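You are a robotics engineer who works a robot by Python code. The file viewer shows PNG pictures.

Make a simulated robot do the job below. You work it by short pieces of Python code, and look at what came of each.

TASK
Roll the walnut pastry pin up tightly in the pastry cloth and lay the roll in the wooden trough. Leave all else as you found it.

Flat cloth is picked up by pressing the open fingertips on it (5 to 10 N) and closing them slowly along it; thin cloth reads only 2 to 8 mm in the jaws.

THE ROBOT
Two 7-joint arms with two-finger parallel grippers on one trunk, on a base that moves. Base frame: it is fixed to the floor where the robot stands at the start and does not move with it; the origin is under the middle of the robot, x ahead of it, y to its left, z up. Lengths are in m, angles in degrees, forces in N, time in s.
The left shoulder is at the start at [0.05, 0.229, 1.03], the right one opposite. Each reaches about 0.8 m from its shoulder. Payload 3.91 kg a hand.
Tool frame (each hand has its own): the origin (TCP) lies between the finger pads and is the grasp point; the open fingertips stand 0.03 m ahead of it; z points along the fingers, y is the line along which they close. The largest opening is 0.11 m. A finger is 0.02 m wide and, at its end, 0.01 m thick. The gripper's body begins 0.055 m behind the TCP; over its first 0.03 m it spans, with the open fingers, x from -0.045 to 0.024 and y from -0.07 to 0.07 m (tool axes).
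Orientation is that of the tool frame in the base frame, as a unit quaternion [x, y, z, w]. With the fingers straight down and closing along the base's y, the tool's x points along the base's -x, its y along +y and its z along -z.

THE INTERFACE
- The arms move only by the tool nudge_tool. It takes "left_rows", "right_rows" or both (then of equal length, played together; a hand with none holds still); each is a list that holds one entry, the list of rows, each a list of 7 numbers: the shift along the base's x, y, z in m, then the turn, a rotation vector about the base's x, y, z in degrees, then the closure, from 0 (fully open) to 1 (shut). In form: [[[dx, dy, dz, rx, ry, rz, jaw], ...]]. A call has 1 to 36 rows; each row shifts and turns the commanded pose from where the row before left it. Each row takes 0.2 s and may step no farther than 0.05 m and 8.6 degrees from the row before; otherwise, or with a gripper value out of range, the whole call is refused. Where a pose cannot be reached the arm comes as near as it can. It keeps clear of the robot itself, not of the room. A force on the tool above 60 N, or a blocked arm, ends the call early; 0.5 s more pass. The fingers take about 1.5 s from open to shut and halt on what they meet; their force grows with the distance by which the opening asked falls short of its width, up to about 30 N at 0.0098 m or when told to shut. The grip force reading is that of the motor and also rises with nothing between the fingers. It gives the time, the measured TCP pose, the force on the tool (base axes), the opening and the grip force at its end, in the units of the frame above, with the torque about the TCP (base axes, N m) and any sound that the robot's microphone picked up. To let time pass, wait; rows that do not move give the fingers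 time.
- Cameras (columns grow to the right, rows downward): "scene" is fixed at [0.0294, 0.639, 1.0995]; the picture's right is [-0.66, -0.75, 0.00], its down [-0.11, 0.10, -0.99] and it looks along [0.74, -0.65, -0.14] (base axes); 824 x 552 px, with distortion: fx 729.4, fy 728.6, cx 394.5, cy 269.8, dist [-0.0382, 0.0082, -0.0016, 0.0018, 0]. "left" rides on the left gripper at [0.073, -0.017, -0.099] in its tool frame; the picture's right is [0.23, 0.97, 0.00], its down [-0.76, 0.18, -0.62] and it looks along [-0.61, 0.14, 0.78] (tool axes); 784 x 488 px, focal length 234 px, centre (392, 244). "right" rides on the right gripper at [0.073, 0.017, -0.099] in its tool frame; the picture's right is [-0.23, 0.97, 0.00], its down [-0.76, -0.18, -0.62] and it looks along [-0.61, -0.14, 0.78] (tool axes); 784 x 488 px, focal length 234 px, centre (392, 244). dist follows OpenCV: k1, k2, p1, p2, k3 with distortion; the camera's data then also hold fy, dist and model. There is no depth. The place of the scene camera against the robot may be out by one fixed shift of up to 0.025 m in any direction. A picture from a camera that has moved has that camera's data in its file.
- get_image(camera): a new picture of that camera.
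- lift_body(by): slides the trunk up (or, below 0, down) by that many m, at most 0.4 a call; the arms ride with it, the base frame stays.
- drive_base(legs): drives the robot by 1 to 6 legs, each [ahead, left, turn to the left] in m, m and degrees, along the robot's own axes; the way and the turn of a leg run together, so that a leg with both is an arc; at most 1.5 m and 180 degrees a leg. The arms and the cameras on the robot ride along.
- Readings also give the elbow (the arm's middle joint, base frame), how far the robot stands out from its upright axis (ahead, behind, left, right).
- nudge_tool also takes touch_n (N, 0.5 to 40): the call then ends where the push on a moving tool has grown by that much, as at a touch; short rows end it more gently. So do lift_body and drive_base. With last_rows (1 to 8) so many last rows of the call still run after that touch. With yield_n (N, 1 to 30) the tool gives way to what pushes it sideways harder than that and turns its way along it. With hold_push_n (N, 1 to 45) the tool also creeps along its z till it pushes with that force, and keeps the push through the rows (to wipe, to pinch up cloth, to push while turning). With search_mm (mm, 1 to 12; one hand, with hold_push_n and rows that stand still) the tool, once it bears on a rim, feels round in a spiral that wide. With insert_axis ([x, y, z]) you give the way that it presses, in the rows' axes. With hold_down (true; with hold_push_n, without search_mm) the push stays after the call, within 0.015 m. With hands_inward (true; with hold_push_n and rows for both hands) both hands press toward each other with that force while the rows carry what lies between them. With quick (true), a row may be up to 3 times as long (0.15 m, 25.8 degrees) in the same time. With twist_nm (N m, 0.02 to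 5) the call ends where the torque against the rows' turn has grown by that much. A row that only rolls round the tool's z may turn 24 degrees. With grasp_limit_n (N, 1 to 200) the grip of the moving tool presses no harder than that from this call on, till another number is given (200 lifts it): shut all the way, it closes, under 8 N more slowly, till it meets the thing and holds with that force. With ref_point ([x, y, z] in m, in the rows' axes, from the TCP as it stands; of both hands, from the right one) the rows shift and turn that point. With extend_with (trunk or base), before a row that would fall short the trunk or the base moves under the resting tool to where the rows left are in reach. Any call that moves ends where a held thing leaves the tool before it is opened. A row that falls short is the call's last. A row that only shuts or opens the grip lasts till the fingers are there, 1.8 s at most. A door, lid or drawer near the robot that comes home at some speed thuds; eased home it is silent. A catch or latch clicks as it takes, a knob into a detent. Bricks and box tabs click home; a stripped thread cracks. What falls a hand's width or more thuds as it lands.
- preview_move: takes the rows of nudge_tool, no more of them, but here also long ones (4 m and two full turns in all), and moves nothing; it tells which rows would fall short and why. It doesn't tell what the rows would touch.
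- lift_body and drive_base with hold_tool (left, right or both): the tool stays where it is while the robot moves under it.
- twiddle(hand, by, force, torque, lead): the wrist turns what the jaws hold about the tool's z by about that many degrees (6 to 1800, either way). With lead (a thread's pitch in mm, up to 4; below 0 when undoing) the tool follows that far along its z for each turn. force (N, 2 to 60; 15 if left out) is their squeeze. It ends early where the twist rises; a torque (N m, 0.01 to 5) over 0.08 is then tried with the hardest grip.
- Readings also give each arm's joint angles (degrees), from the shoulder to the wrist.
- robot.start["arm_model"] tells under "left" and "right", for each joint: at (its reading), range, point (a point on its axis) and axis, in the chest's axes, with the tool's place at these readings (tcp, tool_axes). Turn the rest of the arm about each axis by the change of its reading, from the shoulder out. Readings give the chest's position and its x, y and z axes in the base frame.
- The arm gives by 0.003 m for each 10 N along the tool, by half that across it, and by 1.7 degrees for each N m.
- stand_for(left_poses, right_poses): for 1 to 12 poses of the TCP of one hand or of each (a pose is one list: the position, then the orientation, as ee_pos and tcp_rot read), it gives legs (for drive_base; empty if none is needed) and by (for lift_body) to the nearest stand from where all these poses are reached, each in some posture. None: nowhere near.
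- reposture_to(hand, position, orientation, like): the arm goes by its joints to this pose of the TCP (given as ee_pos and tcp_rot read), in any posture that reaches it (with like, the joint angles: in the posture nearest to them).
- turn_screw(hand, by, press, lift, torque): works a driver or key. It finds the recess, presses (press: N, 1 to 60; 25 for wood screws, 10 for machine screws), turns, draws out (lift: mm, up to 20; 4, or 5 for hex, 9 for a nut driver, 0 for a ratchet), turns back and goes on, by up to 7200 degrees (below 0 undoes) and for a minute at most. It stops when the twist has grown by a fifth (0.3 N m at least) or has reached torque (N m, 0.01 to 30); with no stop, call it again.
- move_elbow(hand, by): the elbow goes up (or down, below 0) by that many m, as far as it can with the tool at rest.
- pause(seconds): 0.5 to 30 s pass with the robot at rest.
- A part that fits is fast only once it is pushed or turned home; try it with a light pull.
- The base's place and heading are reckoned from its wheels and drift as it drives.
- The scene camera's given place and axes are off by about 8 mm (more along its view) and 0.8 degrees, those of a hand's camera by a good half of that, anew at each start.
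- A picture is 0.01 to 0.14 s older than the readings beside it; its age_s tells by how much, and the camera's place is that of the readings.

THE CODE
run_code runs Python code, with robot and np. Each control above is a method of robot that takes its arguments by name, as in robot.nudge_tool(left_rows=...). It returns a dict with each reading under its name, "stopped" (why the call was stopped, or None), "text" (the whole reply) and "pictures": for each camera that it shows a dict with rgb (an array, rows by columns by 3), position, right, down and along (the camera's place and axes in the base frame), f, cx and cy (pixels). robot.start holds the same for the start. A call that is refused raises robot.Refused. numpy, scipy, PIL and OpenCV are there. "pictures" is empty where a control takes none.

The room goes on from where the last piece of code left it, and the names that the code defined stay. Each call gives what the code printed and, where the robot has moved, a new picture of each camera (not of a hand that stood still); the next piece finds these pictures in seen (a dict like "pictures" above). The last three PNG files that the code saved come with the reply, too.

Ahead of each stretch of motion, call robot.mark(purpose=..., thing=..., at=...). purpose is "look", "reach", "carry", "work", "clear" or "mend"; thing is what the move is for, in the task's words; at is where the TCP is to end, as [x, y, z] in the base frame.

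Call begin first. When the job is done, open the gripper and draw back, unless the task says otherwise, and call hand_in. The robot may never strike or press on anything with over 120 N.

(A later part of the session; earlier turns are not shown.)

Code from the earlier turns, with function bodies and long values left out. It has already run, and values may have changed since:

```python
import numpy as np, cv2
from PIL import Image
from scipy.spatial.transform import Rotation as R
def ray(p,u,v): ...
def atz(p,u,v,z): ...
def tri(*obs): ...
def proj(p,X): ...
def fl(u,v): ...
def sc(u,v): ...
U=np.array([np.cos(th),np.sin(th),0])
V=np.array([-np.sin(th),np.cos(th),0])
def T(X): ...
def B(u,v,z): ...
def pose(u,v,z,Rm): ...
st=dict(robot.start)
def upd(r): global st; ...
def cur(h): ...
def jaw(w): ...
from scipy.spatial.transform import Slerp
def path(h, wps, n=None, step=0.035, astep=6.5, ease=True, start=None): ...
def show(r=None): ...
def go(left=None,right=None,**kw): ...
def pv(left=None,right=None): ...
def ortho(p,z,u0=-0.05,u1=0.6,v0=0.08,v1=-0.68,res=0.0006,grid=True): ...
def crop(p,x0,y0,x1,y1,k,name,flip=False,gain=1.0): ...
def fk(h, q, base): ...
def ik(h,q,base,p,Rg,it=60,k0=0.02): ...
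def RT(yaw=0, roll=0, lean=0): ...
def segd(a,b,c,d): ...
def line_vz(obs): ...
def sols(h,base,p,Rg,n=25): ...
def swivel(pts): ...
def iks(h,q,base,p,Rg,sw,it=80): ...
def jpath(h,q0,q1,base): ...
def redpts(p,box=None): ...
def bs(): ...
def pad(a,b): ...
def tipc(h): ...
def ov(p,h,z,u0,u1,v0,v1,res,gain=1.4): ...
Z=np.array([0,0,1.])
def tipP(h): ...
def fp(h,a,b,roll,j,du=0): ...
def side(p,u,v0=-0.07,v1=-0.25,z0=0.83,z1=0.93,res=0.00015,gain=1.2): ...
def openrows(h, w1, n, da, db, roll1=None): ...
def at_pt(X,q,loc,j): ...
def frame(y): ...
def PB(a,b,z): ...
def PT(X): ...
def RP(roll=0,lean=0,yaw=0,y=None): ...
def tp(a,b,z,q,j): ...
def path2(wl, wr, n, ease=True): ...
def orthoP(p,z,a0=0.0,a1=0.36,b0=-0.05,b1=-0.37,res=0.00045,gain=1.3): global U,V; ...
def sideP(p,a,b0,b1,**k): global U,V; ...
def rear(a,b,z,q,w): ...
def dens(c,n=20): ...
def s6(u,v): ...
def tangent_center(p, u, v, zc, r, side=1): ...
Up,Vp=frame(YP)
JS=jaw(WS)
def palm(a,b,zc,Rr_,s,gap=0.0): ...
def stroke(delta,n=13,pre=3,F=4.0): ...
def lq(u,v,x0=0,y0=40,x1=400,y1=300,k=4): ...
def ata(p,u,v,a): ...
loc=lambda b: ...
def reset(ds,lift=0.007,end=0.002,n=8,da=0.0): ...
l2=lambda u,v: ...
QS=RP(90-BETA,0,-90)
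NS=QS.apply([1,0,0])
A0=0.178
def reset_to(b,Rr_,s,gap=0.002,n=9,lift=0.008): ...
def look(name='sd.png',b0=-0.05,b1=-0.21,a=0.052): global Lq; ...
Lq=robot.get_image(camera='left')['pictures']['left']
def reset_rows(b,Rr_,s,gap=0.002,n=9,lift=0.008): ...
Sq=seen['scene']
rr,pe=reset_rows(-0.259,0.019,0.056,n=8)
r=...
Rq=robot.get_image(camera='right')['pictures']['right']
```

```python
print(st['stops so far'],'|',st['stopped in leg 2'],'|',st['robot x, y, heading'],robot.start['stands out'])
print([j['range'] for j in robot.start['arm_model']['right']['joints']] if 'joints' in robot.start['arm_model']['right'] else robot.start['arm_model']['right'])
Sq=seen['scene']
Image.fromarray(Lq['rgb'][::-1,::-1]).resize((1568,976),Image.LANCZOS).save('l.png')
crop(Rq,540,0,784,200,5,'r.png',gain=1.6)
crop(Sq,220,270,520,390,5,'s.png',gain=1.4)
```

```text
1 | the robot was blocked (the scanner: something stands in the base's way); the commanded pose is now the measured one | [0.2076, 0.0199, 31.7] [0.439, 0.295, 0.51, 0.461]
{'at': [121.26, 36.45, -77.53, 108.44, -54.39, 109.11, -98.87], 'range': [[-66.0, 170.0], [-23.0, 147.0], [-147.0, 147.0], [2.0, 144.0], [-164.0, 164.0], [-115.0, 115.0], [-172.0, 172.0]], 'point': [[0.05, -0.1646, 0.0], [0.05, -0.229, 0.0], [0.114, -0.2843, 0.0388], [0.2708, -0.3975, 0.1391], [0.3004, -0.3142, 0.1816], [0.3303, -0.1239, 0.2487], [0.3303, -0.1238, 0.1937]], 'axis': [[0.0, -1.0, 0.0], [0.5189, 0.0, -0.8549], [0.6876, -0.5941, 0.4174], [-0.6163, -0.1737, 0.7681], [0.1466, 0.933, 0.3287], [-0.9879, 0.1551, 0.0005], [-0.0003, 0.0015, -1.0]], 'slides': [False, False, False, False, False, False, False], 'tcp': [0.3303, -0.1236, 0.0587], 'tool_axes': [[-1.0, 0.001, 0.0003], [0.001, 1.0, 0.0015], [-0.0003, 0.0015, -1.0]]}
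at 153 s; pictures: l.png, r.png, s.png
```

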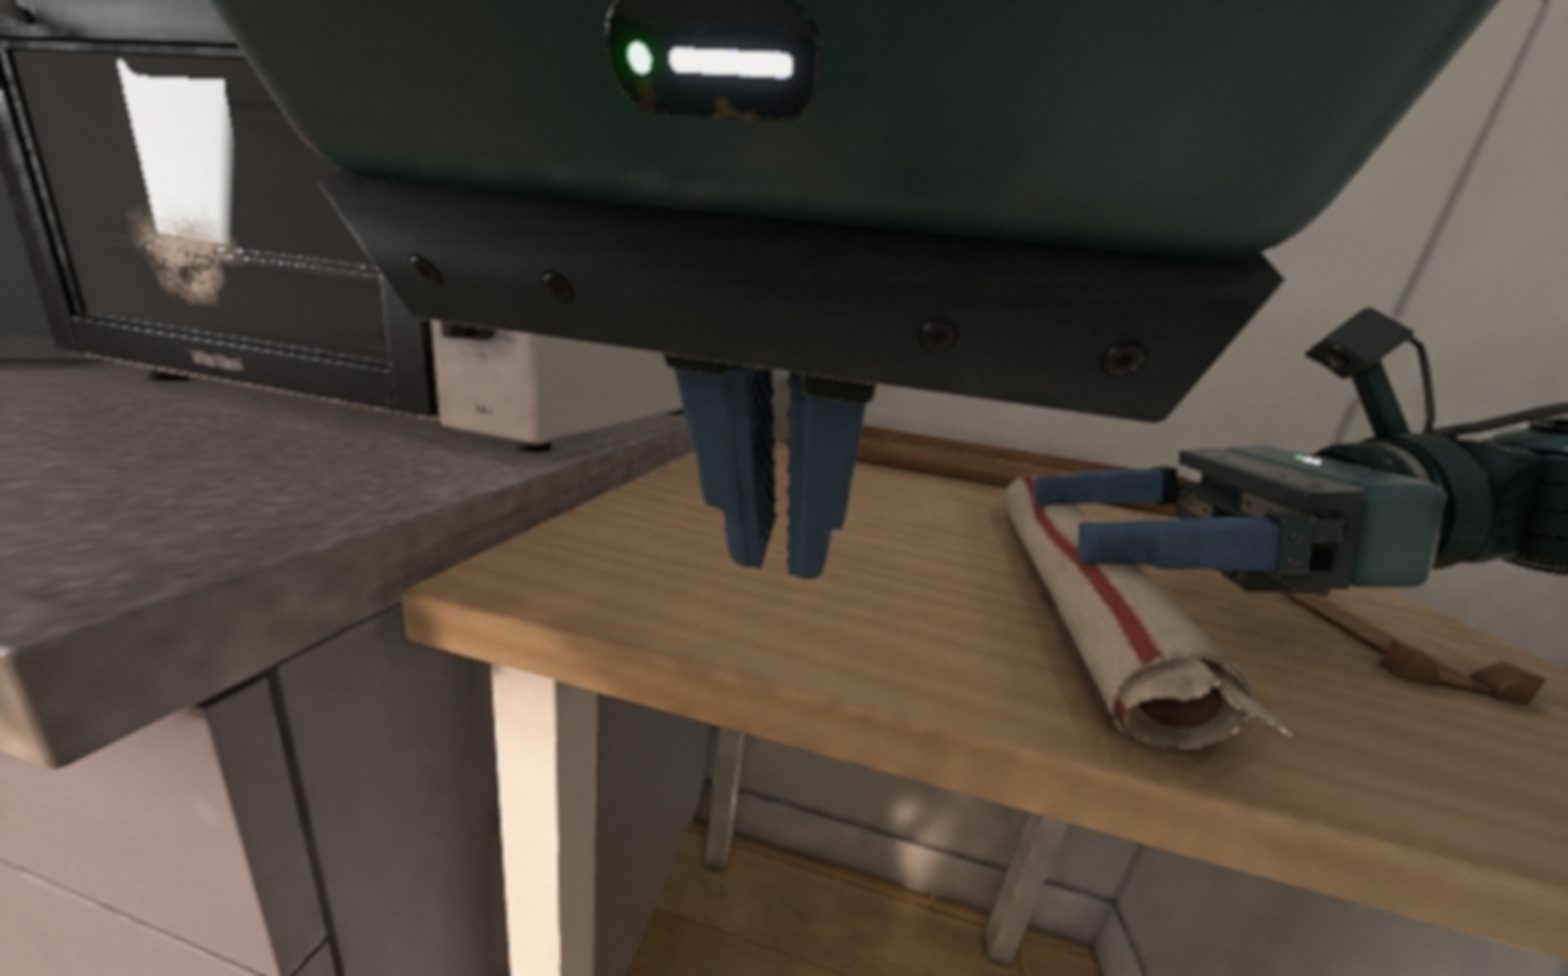

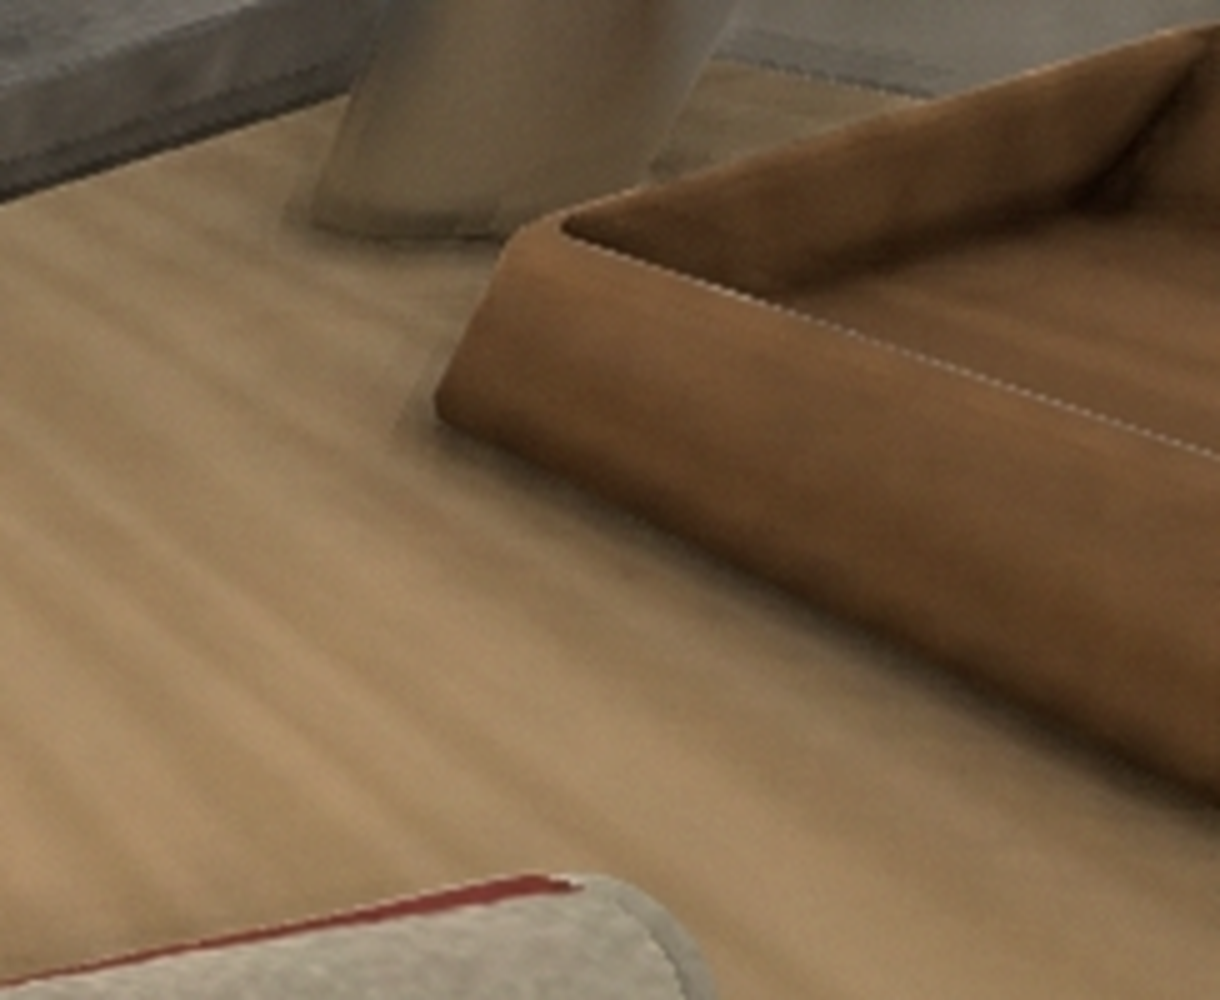

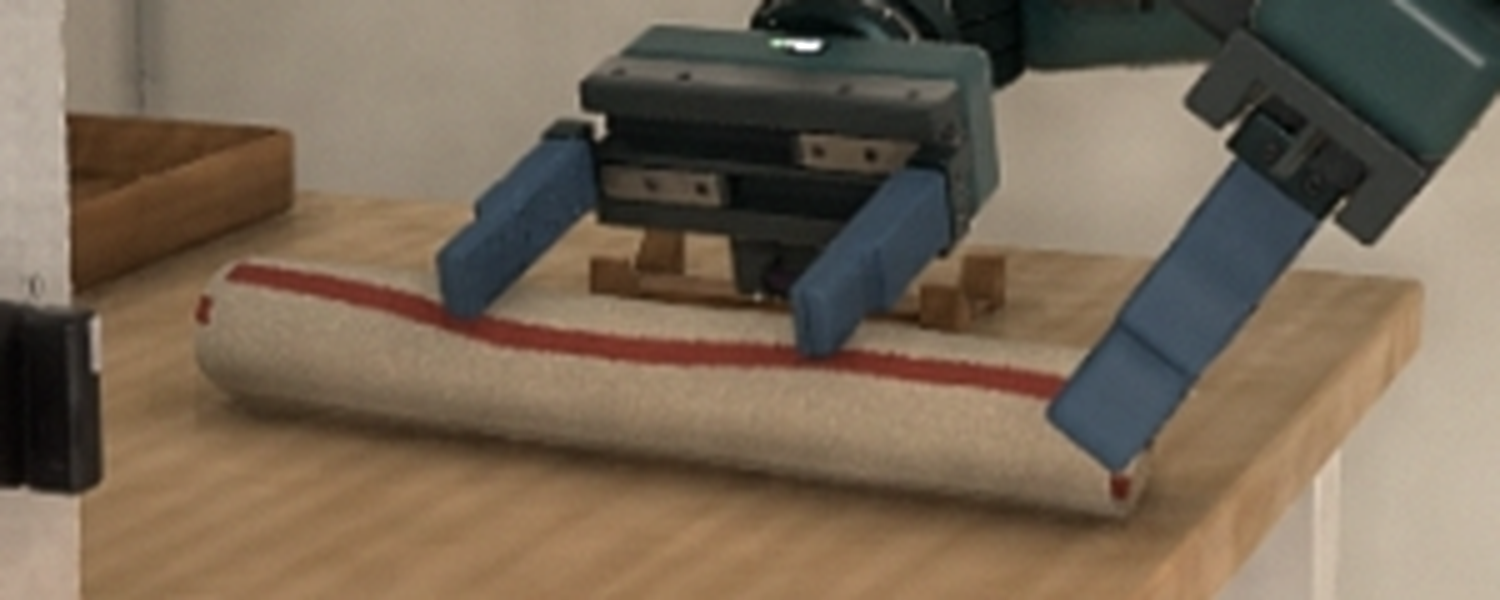

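```python
print('bottom near-left',T(atz(Rq,627.4,82.4,0.84)),'near wall',T(atz(Rq,784,161,0.84)))
for z in (0.865,0.87,0.875,0.88):
    print(z,'rim inner NL',T(atz(Rq,652.6,45.6,z)),'rim outer NL',T(atz(Rq,642,48,z)),'FL',T(atz(Rq,783,7,z)),'near rim',T(atz(Rq,784,91.5,z)))
for z in (0.844,0.848,0.852): print('floor FL',T(atz(Rq,759,41,z)))
print('scene NR bottom',T(atz(Sq,278.6,311.4,0.84)),T(atz(Sq,235,327.5,0.84)),'table corner',T(atz(Sq,504.4,326.4,0.84)))
X=atz(Sq,278.6,311.4,0.84);print([ (z,proj(Sq,X+Z*(z-0.84)).round(1)) for z in (0.865,0.87,0.875)])
print('scene roll ends',PT(atz(Sq,260,338,0.86)))
q0=np.array(st['right_joint angles'])
def base_at(du,dv,turn):
    x,y,h=st['robot x, y, heading'];c=np.array([x,y,1.03])+du*U+dv*V
    return (c,R.from_euler('z',h+turn,degrees=True))
for yaw in (0,180):
  for lean in (0,10):
    q=q0.copy();p0,r0=cur('right');Rg=RP(0,lean,yaw);pg=tp(A0,-0.305,0.85,Rg,0)[0]
    sl=Slerp([0,0.5,1],R.concatenate([r0,RP(20,0,-80 if yaw==0 else -100),Rg]))
    for s in np.linspace(0,1,15): q,e,ea,pts=ik('right',q,bs(),p0+(pg-p0)*s+Z*0.06*np.sin(np.pi*s),sl(s),it=25)
    print(yaw,lean,q.round(0),round(e,4),round(ea,1),T(pts[3]))
for turn in (30,40,50,60,70):
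  for lean,roll in((0,0),(10,0),(15,0),(10,-10),(20,0)):
    Rg=RT(-90,roll,lean);pg=B(0.455,-0.365,0.856)-Rg.apply([0,0,0.03])
    q,e,ea,pts=ik('right',[100,40,-80,60,-40,90,-60],base_at(0,0,turn),pg,Rg,it=120)
    print(turn,lean,roll,q.round(0),round(e,4),round(ea,1),T(pts[3]))
```

```text
bottom near-left [ 0.412 -0.169  0.84 ] near wall [ 0.407 -0.311  0.84 ]
0.865 rim inner NL [ 0.427 -0.161  0.865] rim outer NL [ 0.418 -0.16   0.865] FL [ 0.537 -0.165  0.865] near rim [ 0.421 -0.273  0.865]
0.87 rim inner NL [ 0.416 -0.172  0.87 ] rim outer NL [ 0.408 -0.17   0.87 ] FL [ 0.521 -0.175  0.87 ] near rim [ 0.411 -0.279  0.87 ]
0.875 rim inner NL [ 0.405 -0.182  0.875] rim outer NL [ 0.397 -0.18   0.875] FL [ 0.506 -0.184  0.875] near rim [ 0.4   -0.284  0.875]
0.88 rim inner NL [ 0.394 -0.192  0.88 ] rim outer NL [ 0.386 -0.19   0.88 ] FL [ 0.49  -0.194  0.88 ] near rim [ 0.389 -0.29   0.88 ]
floor FL [ 0.528 -0.172  0.844]
floor FL [ 0.518 -0.179  0.848]
floor FL [ 0.508 -0.185  0.852]
scene NR bottom [ 0.396 -0.573  0.84 ] [ 0.405 -0.436  0.84 ] table corner [-0.003 -0.574  0.84 ]
[(0.865, array([278.3, 297.5])), (0.87, array([278.2, 294.8])), (0.875, array([278.1, 292. ]))]
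scene roll ends [ 0.3224 -0.2818  0.86  ]
0 0 [ 101.   51.  -98.   94.  -83.   90. -132.] 0.0 0.0 [-0.085 -0.51   1.066]
0 10 [ 100.   56.  -96.  104.  -92.   85. -126.] 0.0 0.0 [-0.105 -0.528  1.059]
180 0 [102.  51. -99.  94. -83.  90.  48.] 0.0 0.0 [-0.085 -0.51   1.069]
180 10 [ 99.  56. -95. 104. -92.  86.  54.] 0.0 0.0 [-0.104 -0.528  1.057]
30 0 0 [ 96.  46. -97.   6. -87.  90. -99.] 0.0364 4.0 [ 0.114 -0.287  1.051]
30 10 0 [ 95.  52. -89.  17. -93.  84. -95.] 0.0111 0.9 [ 0.106 -0.318  1.049]
30 15 0 [ 94.  56. -87.  24. -94.  80. -91.] 0.0001 0.0 [ 0.099 -0.339  1.045]
30 10 -10 [  95.   43.  -92.    6. -100.   82.  -97.] 0.0037 0.2 [ 0.117 -0.272  1.05 ]
30 20 0 [ 92.  64. -85.  40. -97.  75. -83.] 0.0 0.0 [ 0.08  -0.379  1.038]
40 0 0 [ 99.  63. -97.  14. -89.  92. -98.] 0.0249 1.9 [ 0.132 -0.294  1.052]
40 10 0 [ 96.  69. -88.  25. -96.  86. -94.] 0.0001 0.0 [ 0.12  -0.324  1.046]
40 15 0 [ 92.  77. -82.  40. -98.  82. -87.] 0.0 0.0 [ 0.099 -0.363  1.036]
40 10 -10 [  97.   70.  -91.   34. -104.   86.  -87.] 0.0 0.0 [ 0.117 -0.33   1.044]
40 20 0 [ 85.  82. -76.  51. -99.  77. -82.] 0.0 0.0 [ 0.082 -0.387  1.03 ]
50 0 0 [ 100.   76.  -82.   15. -107.   96. -102.] 0.0177 1.1 [ 0.146 -0.279  1.048]
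50 10 0 [  88.   87.  -73.   34. -102.   88.  -93.] 0.0 0.0 [ 0.121 -0.329  1.034]
50 15 0 [ 62.  94. -58.  46. -93.  80. -87.] 0.0 0.0 [ 0.098 -0.358  1.043]
50 10 -10 [  84.   88.  -72.   43. -109.   88.  -87.] 0.0 0.0 [ 0.118 -0.332  1.033]
50 20 0 [ 54. 101. -60.  55. -84.  69. -83.] 0.0 0.0 [ 0.079 -0.377  1.063]
60 0 0 [ 111.   84.  -57.    5. -144.   95. -112.] 0.014 1.6 [ 0.163 -0.237  1.058]
60 10 0 [ 44. 105. -66.  34. -65.  77. -98.] 0.0 0.0 [ 0.122 -0.304  1.08 ]
60 15 0 [ 53. 110. -75.  46. -66.  70. -94.] 0.0 0.0 [ 0.1   -0.328  1.089]
60 10 -10 [ 36. 108. -64.  44. -71.  73. -90.] 0.0 0.0 [ 0.118 -0.303  1.098]
60 20 0 [ 60. 115. -79.  55. -70.  64. -90.] 0.0 0.0 [ 0.081 -0.347  1.09 ]
70 0 0 [  71.   99.  -44.    4. -117.   92. -114.] 0.0187 2.8 [ 0.165 -0.212  1.055]
70 10 0 [  69.  111.  -86.   25.  -70.   81. -106.] 0.0001 0.0 [ 0.134 -0.264  1.065]
70 15 0 [  71.  119.  -88.   39.  -70.   73. -100.] 0.0 0.0 [ 0.106 -0.295  1.074]
70 10 -10 [ 58. 116. -88.  40. -69.  72. -96.] 0.0 0.0 [ 0.122 -0.271  1.093]
70 20 0 [ 75. 125. -89.  49. -74.  67. -96.] 0.0 0.0 [ 0.083 -0.317  1.072]
at 153 s; pictures: none, as the robot has not moved
```

```python
p0,r0=cur('right');Rg=RP(0,0,0);jo=jaw(0.07)
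sl=Slerp([0,1],R.concatenate([r0,Rg]));print(np.degrees((Rg*r0.inv()).magnitude()))
pg=PB(A0,-0.305,0.925)
wps=[(p0+NS*0.014,r0,JS),(PB(A0,-0.315,0.94),sl(0.25),JS),(PB(A0,-0.308,0.955),sl(0.65),jaw(0.08)),(PB(A0,-0.305,0.94),sl(0.95),jo),(pg,Rg,jo)]
rows=path('right',wps,n=20,step=0.012,astep=7)
def trace(h,rows):
    p,q=cur(h);out=[]
    for r_ in rows:
        p=p+np.array(r_[:3]);q=R.from_rotvec(r_[3:6],degrees=True)*q;out.append((p.copy(),q,r_[6]))
    return out
for (p,q,j),r_ in zip(trace('right',rows),rows):
    w=0.055*(1-j)
    tips=np.array([p+q.apply([x,y*(w+0.01),0.03]) for x in(-0.01,0.01) for y in(-1,1)])
    body=np.array([p+q.apply([x,y,z]) for x in(-0.045,0.024) for y in(-0.07,0.07) for z in(-0.055,-0.085)])
    print(PT(p).round(3),'tip z',tips[:,2].min().round(3),'body z',body[:,2].min().round(3),'step',np.linalg.norm(r_[:3]).round(3),np.linalg.norm(r_[3:6]).round(1))
pv(right=rows)
```

```text
111.76014061929646
[ 0.178 -0.313  0.896] tip z 0.879 body z 0.867 step 0.004 0.0
[ 0.178 -0.311  0.905] tip z 0.887 body z 0.875 step 0.009 0.0
[ 0.178 -0.312  0.915] tip z 0.893 body z 0.886 step 0.01 6.0
[ 0.178 -0.313  0.924] tip z 0.898 body z 0.896 step 0.01 6.8
[ 0.178 -0.314  0.933] tip z 0.902 body z 0.906 step 0.009 6.8
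[ 0.178 -0.315  0.939] tip z 0.904 body z 0.915 step 0.006 6.8
[ 0.178 -0.315  0.943] tip z 0.905 body z 0.922 step 0.004 6.8
[ 0.178 -0.314  0.946] tip z 0.906 body z 0.93 step 0.003 6.8
[ 0.178 -0.313  0.949] tip z 0.907 body z 0.938 step 0.003 6.8
[ 0.178 -0.312  0.952] tip z 0.909 body z 0.946 step 0.003 6.8
[ 0.178 -0.31   0.954] tip z 0.91 body z 0.954 step 0.002 6.8
[ 0.178 -0.309  0.955] tip z 0.911 body z 0.961 step 0.002 6.8
[ 0.178 -0.308  0.955] tip z 0.912 body z 0.969 step 0.001 6.8
[ 0.178 -0.307  0.954] tip z 0.913 body z 0.975 step 0.001 6.8
[ 0.178 -0.306  0.952] tip z 0.912 body z 0.98 step 0.002 6.8
[ 0.178 -0.306  0.948] tip z 0.911 body z 0.984 step 0.003 6.8
[ 0.178 -0.305  0.944] tip z 0.909 body z 0.987 step 0.004 6.8
[ 0.178 -0.305  0.939] tip z 0.906 body z 0.989 step 0.005 6.3
[ 0.178 -0.305  0.93 ] tip z 0.899 body z 0.983 step 0.009 3.2
[ 0.178 -0.305  0.925] tip z 0.895 body z 0.98 step 0.005 1.5
every row is in reach
at 153 s; pictures: scene
```

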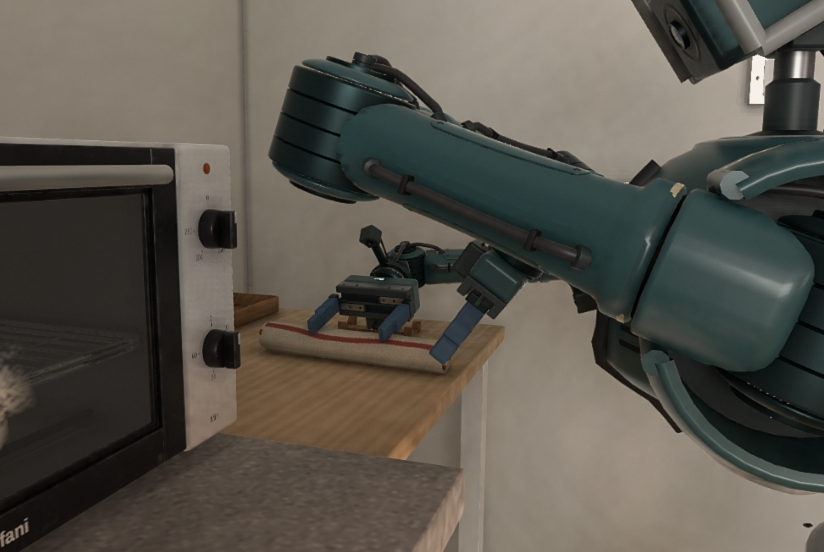

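```python
robot.mark(purpose='reach',thing='rolled-up pastry pin in its cloth',at=[float(x) for x in PB(A0,-0.305,0.882)])
r=go(right=rows)
look(b0=-0.22,b1=-0.38)
Rq=robot.get_image(camera='right')['pictures']['right']
Image.fromarray(orthoP(Rq,0.86,a0=0.0,a1=0.36,b0=-0.2,b1=-0.42)).save('o.png')
```

```text
stopped: None
left T [-0.03  -0.16   0.925] z-axis [ 0.57  0.   -0.82] F [-0.4  0.7  0.4] w 0.0066 g 0.2 elb [-0.009  0.104  1.128] [109.0, -9.7, -90.3, 112.0, 76.0, -97.9, 120.3]
right T [ 0.147 -0.321  0.923] z-axis [ 0. -0. -1.] F [-0.3  0.2  0.2] w 0.0697 g 0.1 elb [-0.076 -0.507  1.039] [91.7, 50.2, -77.0, 92.7, -88.2, 104.1, -131.1]
at 157 s; pictures: scene, right, sd.png, o.png
```

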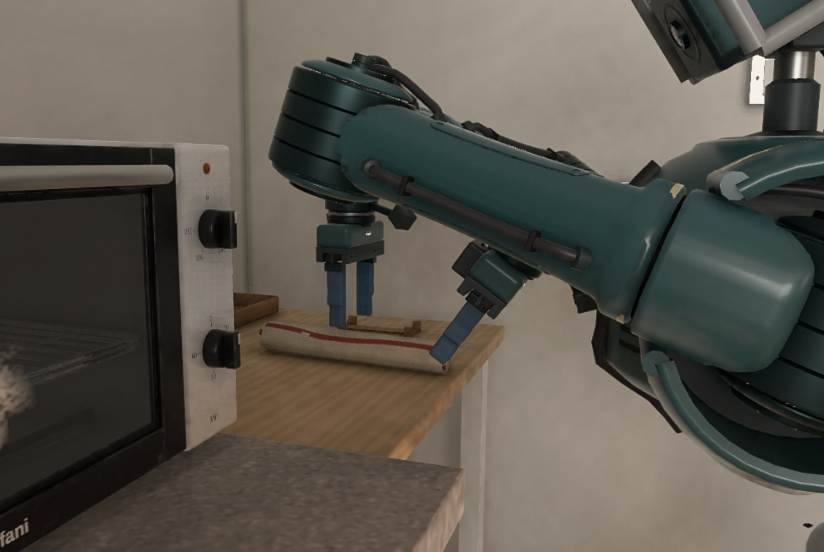

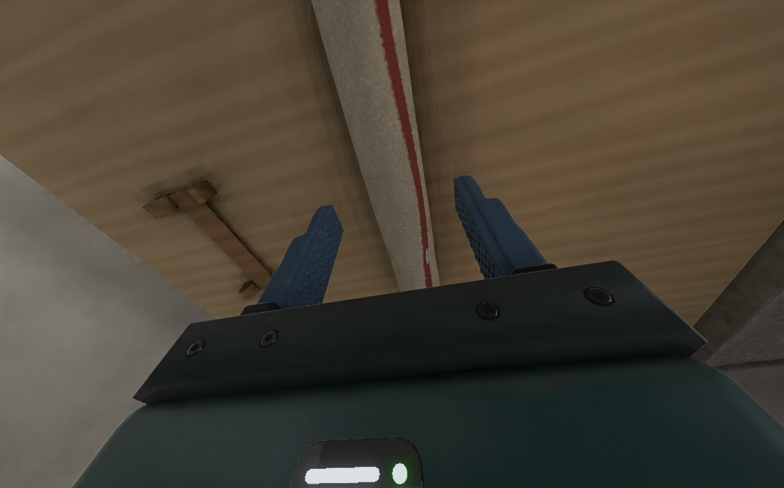

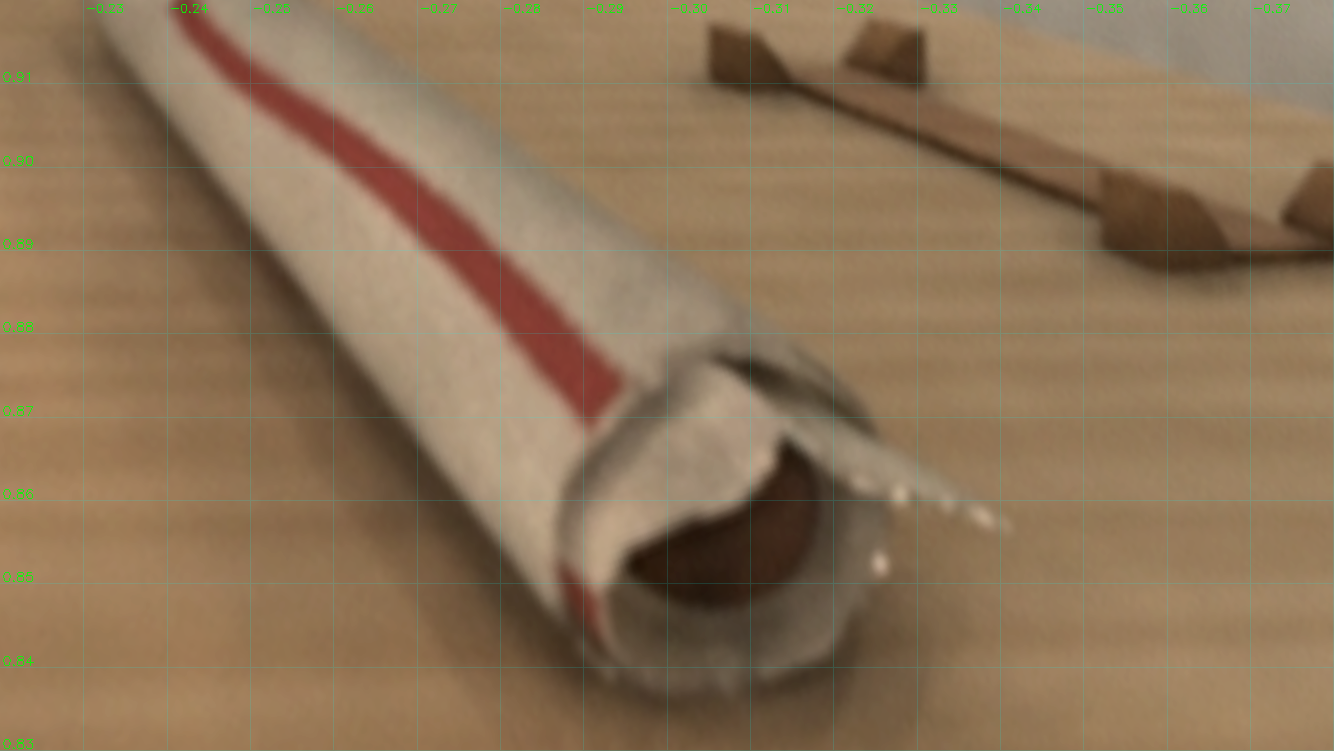

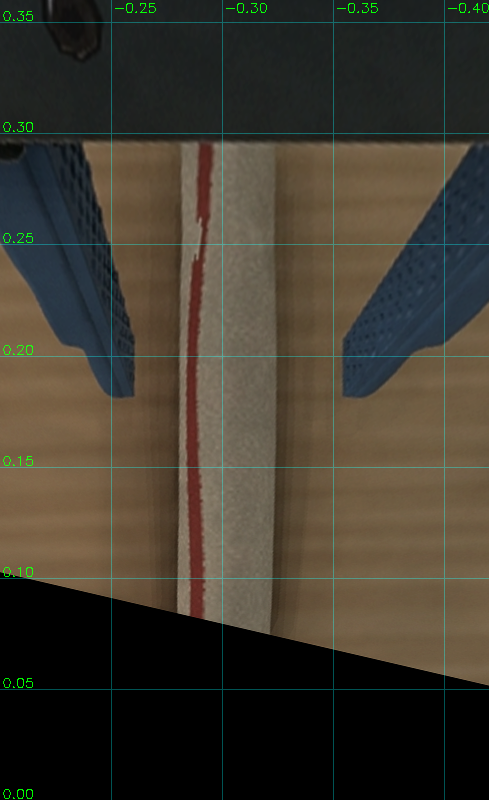

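```python
pg=PB(A0,-0.3035,0.882)
rows=path('right',[(pg,RP(0,0,0),jaw(0.06))],n=6)
rows+=[[0,0,0,0,0,0,1.0]]
r=go(right=rows,grasp_limit_n=15)
look(b0=-0.22,b1=-0.38)
```

```text
stopped: None
left T [-0.03  -0.16   0.925] z-axis [ 0.57  0.   -0.82] F [ 0.1 -0.1  0.2] w 0.0066 g 0.0 elb [-0.009  0.104  1.128] [109.0, -9.7, -90.3, 112.0, 76.0, -97.9, 120.3]
right T [ 0.149 -0.318  0.882] z-axis [ 0.01  0.01 -1.  ] F [-0.4  0.1  0. ] w 0.036 g 14.4 elb [-0.083 -0.509  1.024] [87.2, 51.0, -78.4, 94.6, -91.1, 99.2, -130.7]
at 160 s; pictures: scene, right, sd.png
```

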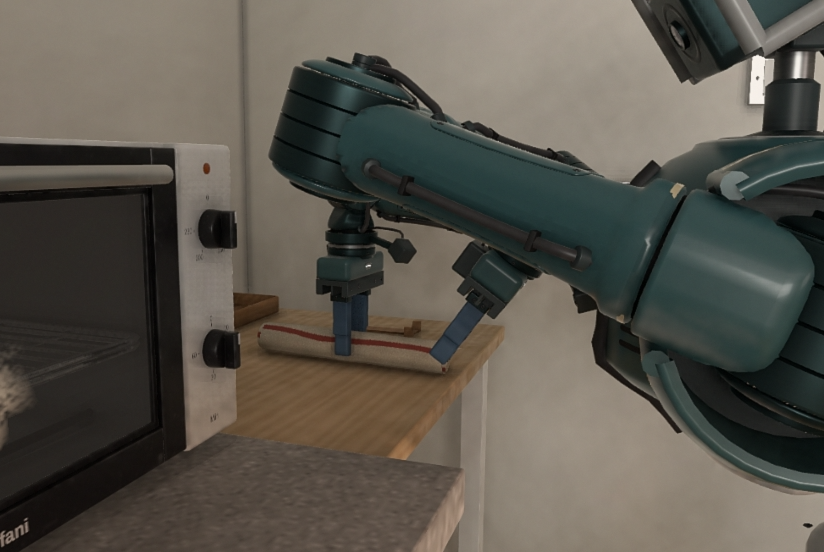

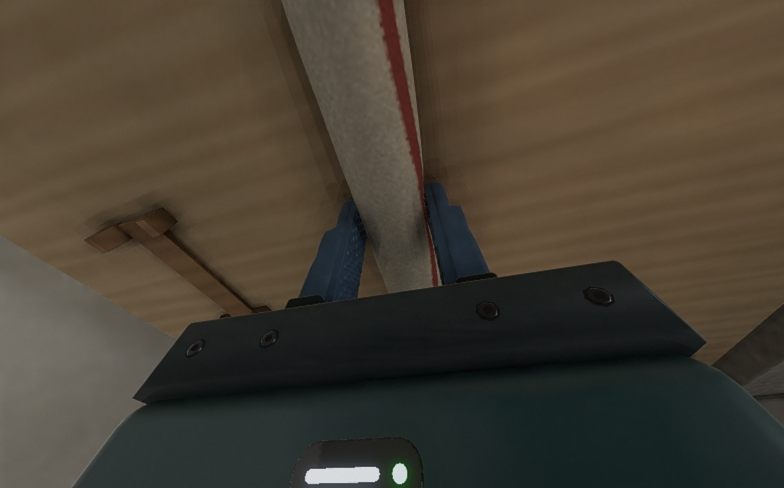

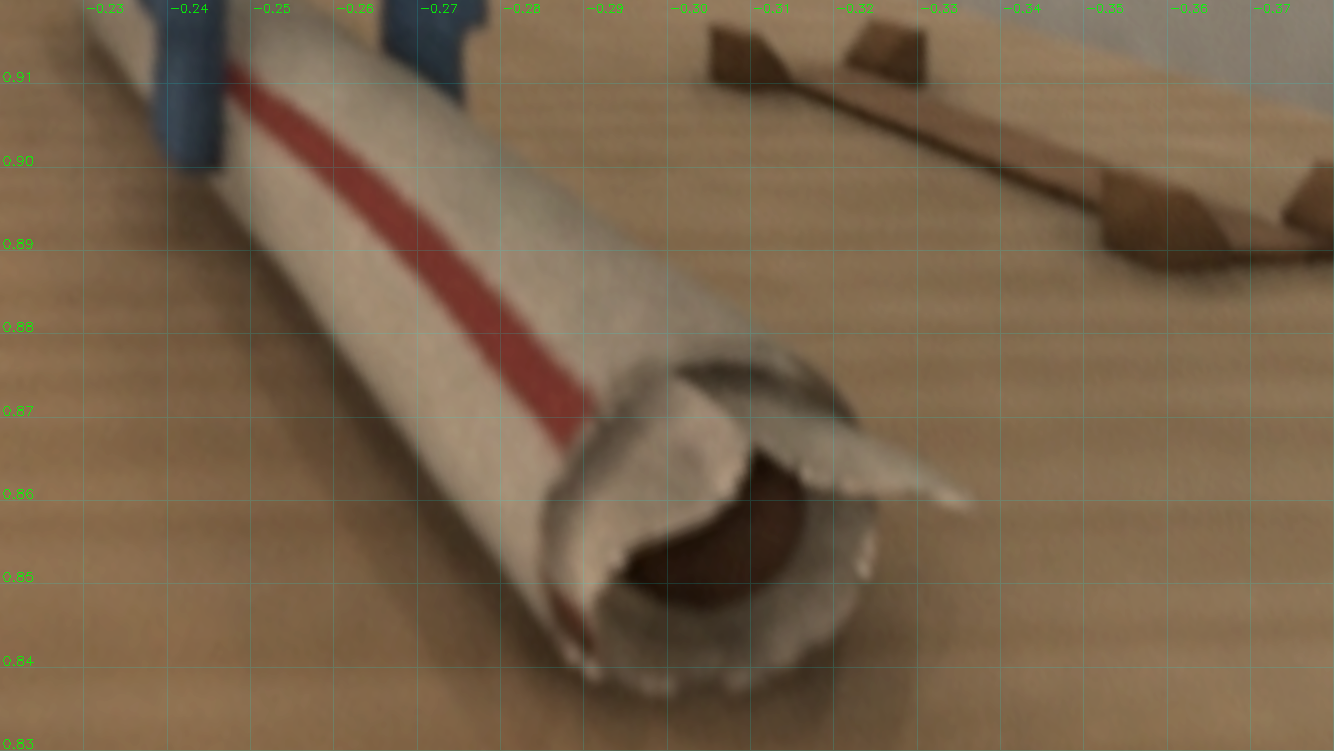

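```python
p0,r0=cur('right');Rg=RT(-90,0,12)
sl=Slerp([0,1],R.concatenate([r0,Rg]))
pm=B(0.29,-0.355,0.965)
wr=[(p0+Z*0.035,r0,1.0),(p0+0.3*(pm-p0)+Z*0.045,sl(0.25),1.0),(pm,Rg,1.0)]
rr=path('right',wr,n=20,step=0.012,astep=7)
pl,ql=cur('left')
lr=path('left',[(B(-0.10,-0.06,1.0),RT(0,0,25),0.0)],n=20)
pv(left=lr,right=rr)
print(max(np.linalg.norm(x[:3]) for x in rr),max(np.linalg.norm(x[3:6]) for x in rr))
q=np.array(st['right_joint angles'])
for p,qq,j in trace('right',rr): q,e,ea,pts=ik('right',q,bs(),p,qq,it=15)
print(q.round(0),T(pts[3]))
for t in np.linspace(0,45,10):
    q,e,ea,pts=ik('right',q,base_at(0,0,t),pm,Rg,it=20);print(t,q.round(0),round(e,4),T(pts[3]))
pf=B(0.467,-0.365,0.858)-Rg.apply([0,0,0.03])
for s in np.linspace(0,1,6):
    q,e,ea,pts=ik('right',q,base_at(0,0,45),pm+(pf-pm)*np.array([s,s,s**3]),Rg,it=20);print(s,q.round(0),round(e,4),T(pts[3]))
print(robot.stand_for(right_poses=[[*map(float,pf),*map(float,Rg.as_quat())]])['text'])
```

```text
left hand would fall short: row 9, 10, 11, 12, 13, 14, 15, 16, 17, 18, 19 (row 9: the arm would meet the robot's body; short by 0.007 m and 0.0 degrees; no clear posture reaches the last pose from here; it does with the base -0.071 m ahead and 0.071 to the left; it does with the tool turned by [-27.0, 8.0, -9.0] degrees about the base axes; with extend_with the robot looks for a place from which the rows are in reach)
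0.012996048429453459 6.42600787348249
[106.  34. -97.  54. -85.  88. -70.] [-0.033 -0.44   1.099]
0.0 [105.  34. -96.  52. -85.  88. -71.] 0.0 [-0.035 -0.434  1.099]
5.0 [107.  43. -97.  61. -86.  89. -68.] 0.0 [-0.029 -0.451  1.096]
10.0 [108.  53. -97.  68. -88.  90. -65.] 0.0 [-0.023 -0.463  1.09 ]
15.0 [109.  62. -96.  73. -90.  92. -63.] 0.0 [-0.018 -0.471  1.081]
20.0 [109.  70. -94.  78. -92.  95. -62.] 0.0 [-0.013 -0.476  1.069]
25.0 [108.  79. -90.  82. -95.  98. -62.] 0.0 [-0.008 -0.476  1.055]
30.0 [104.  87. -82.  86. -97. 101. -63.] 0.0 [-0.003 -0.473  1.041]
35.0 [ 92.  95. -70.  88. -97. 102. -63.] 0.0 [-0.003 -0.469  1.037]
40.0 [ 70. 107. -55.  90. -89.  95. -64.] 0.0 [-0.016 -0.466  1.066]
45.0 [ 56. 121. -54.  91. -78.  83. -68.] 0.0 [-0.033 -0.45   1.121]
0.0 [ 49. 123. -53.  91. -73.  79. -69.] 0.0 [-0.037 -0.444  1.142]
0.2 [ 40. 119. -47.  82. -71.  78. -73.] 0.0 [-0.008 -0.428  1.146]
0.4 [ 28. 115. -40.  72. -69.  77. -77.] 0.0 [ 0.022 -0.409  1.144]
0.6000000000000001 [ 14. 111. -28.  61. -67.  77. -81.] 0.0 [ 0.053 -0.388  1.134]
0.8 [-10. 107.  -8.  48. -66.  76. -87.] 0.0 [ 0.086 -0.361  1.113]
1.0 [-50. 111.   9.  27. -44.  72. -99.] 0.0003 [ 0.126 -0.307  1.089]
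legs: [[0.075, -0.225, 0.0], [0.0, 0.0, 60.0]]
by: 0.0
at 160 s; pictures: scene
```

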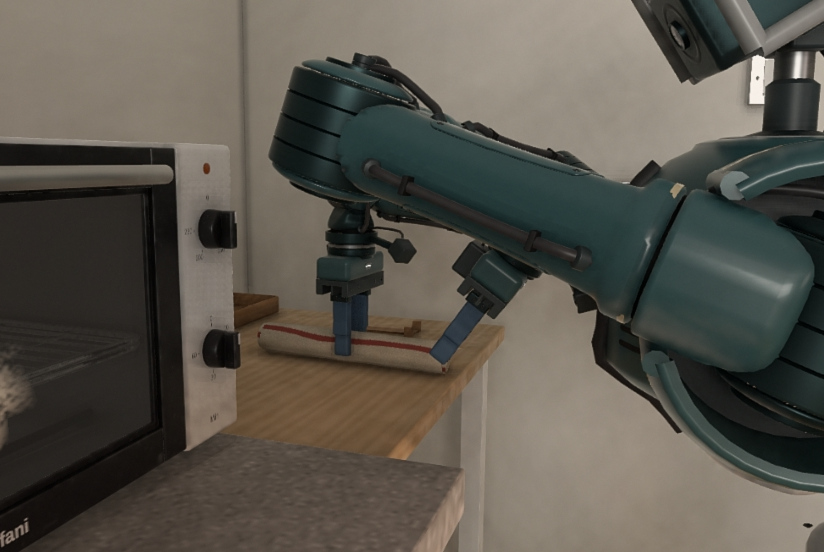

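```python
P0=robot.start['pictures']
Image.fromarray(np.clip(P0['left']['rgb']*1.3,0,255).astype(np.uint8)).resize((1568,976),Image.LANCZOS).save('l.png')
Image.fromarray(np.clip(P0['right']['rgb']*1.6,0,255).astype(np.uint8)).resize((1568,976),Image.LANCZOS).save('r.png')
print(robot.start['text'][:2500])
```

```text
time_s: 0.0
left_ee_pos: [0.3913, 0.2295, 1.0113]
left_tcp_rot: [0.001, 1.0, 0.0, 0.0]
left_force: [0.2, 0.0, 0.8]
left_wrist_torque: [0.03, 0.01, -0.01]
left_width: 0.1098
left_finger_force: 0.1
left_joint angles: [-28.9, 135.6, 45.7, 110.2, 128.7, -83.0, 46.6]
left_elbow: [0.1752, 0.437, 1.2268]
right_ee_pos: [0.33, -0.1247, 1.0887]
right_tcp_rot: [0.0, 1.0, 0.001, 0.0]
right_force: [0.3, 0.2, -0.3]
right_wrist_torque: [-0.02, 0.03, 0.02]
right_width: 0.11
right_finger_force: 0.1
right_joint angles: [121.3, 36.4, -77.5, 108.4, -54.4, 109.1, -98.9]
right_elbow: [0.2732, -0.3979, 1.1694]
trunk travel left (down, up): [-0.25, 0.253]
robot x, y, heading: [-0.0033, 0.001, -0.2]
stands out: [0.439, 0.295, 0.51, 0.461]
chest position: [-0.0006, -0.0002, 1.0303]
chest axes: [[1.0, 0.0, 0.0], [0.0, 1.0, 0.0], [0.0, 0.0, 1.0]]
at 160 s; pictures: l.png, r.png
```

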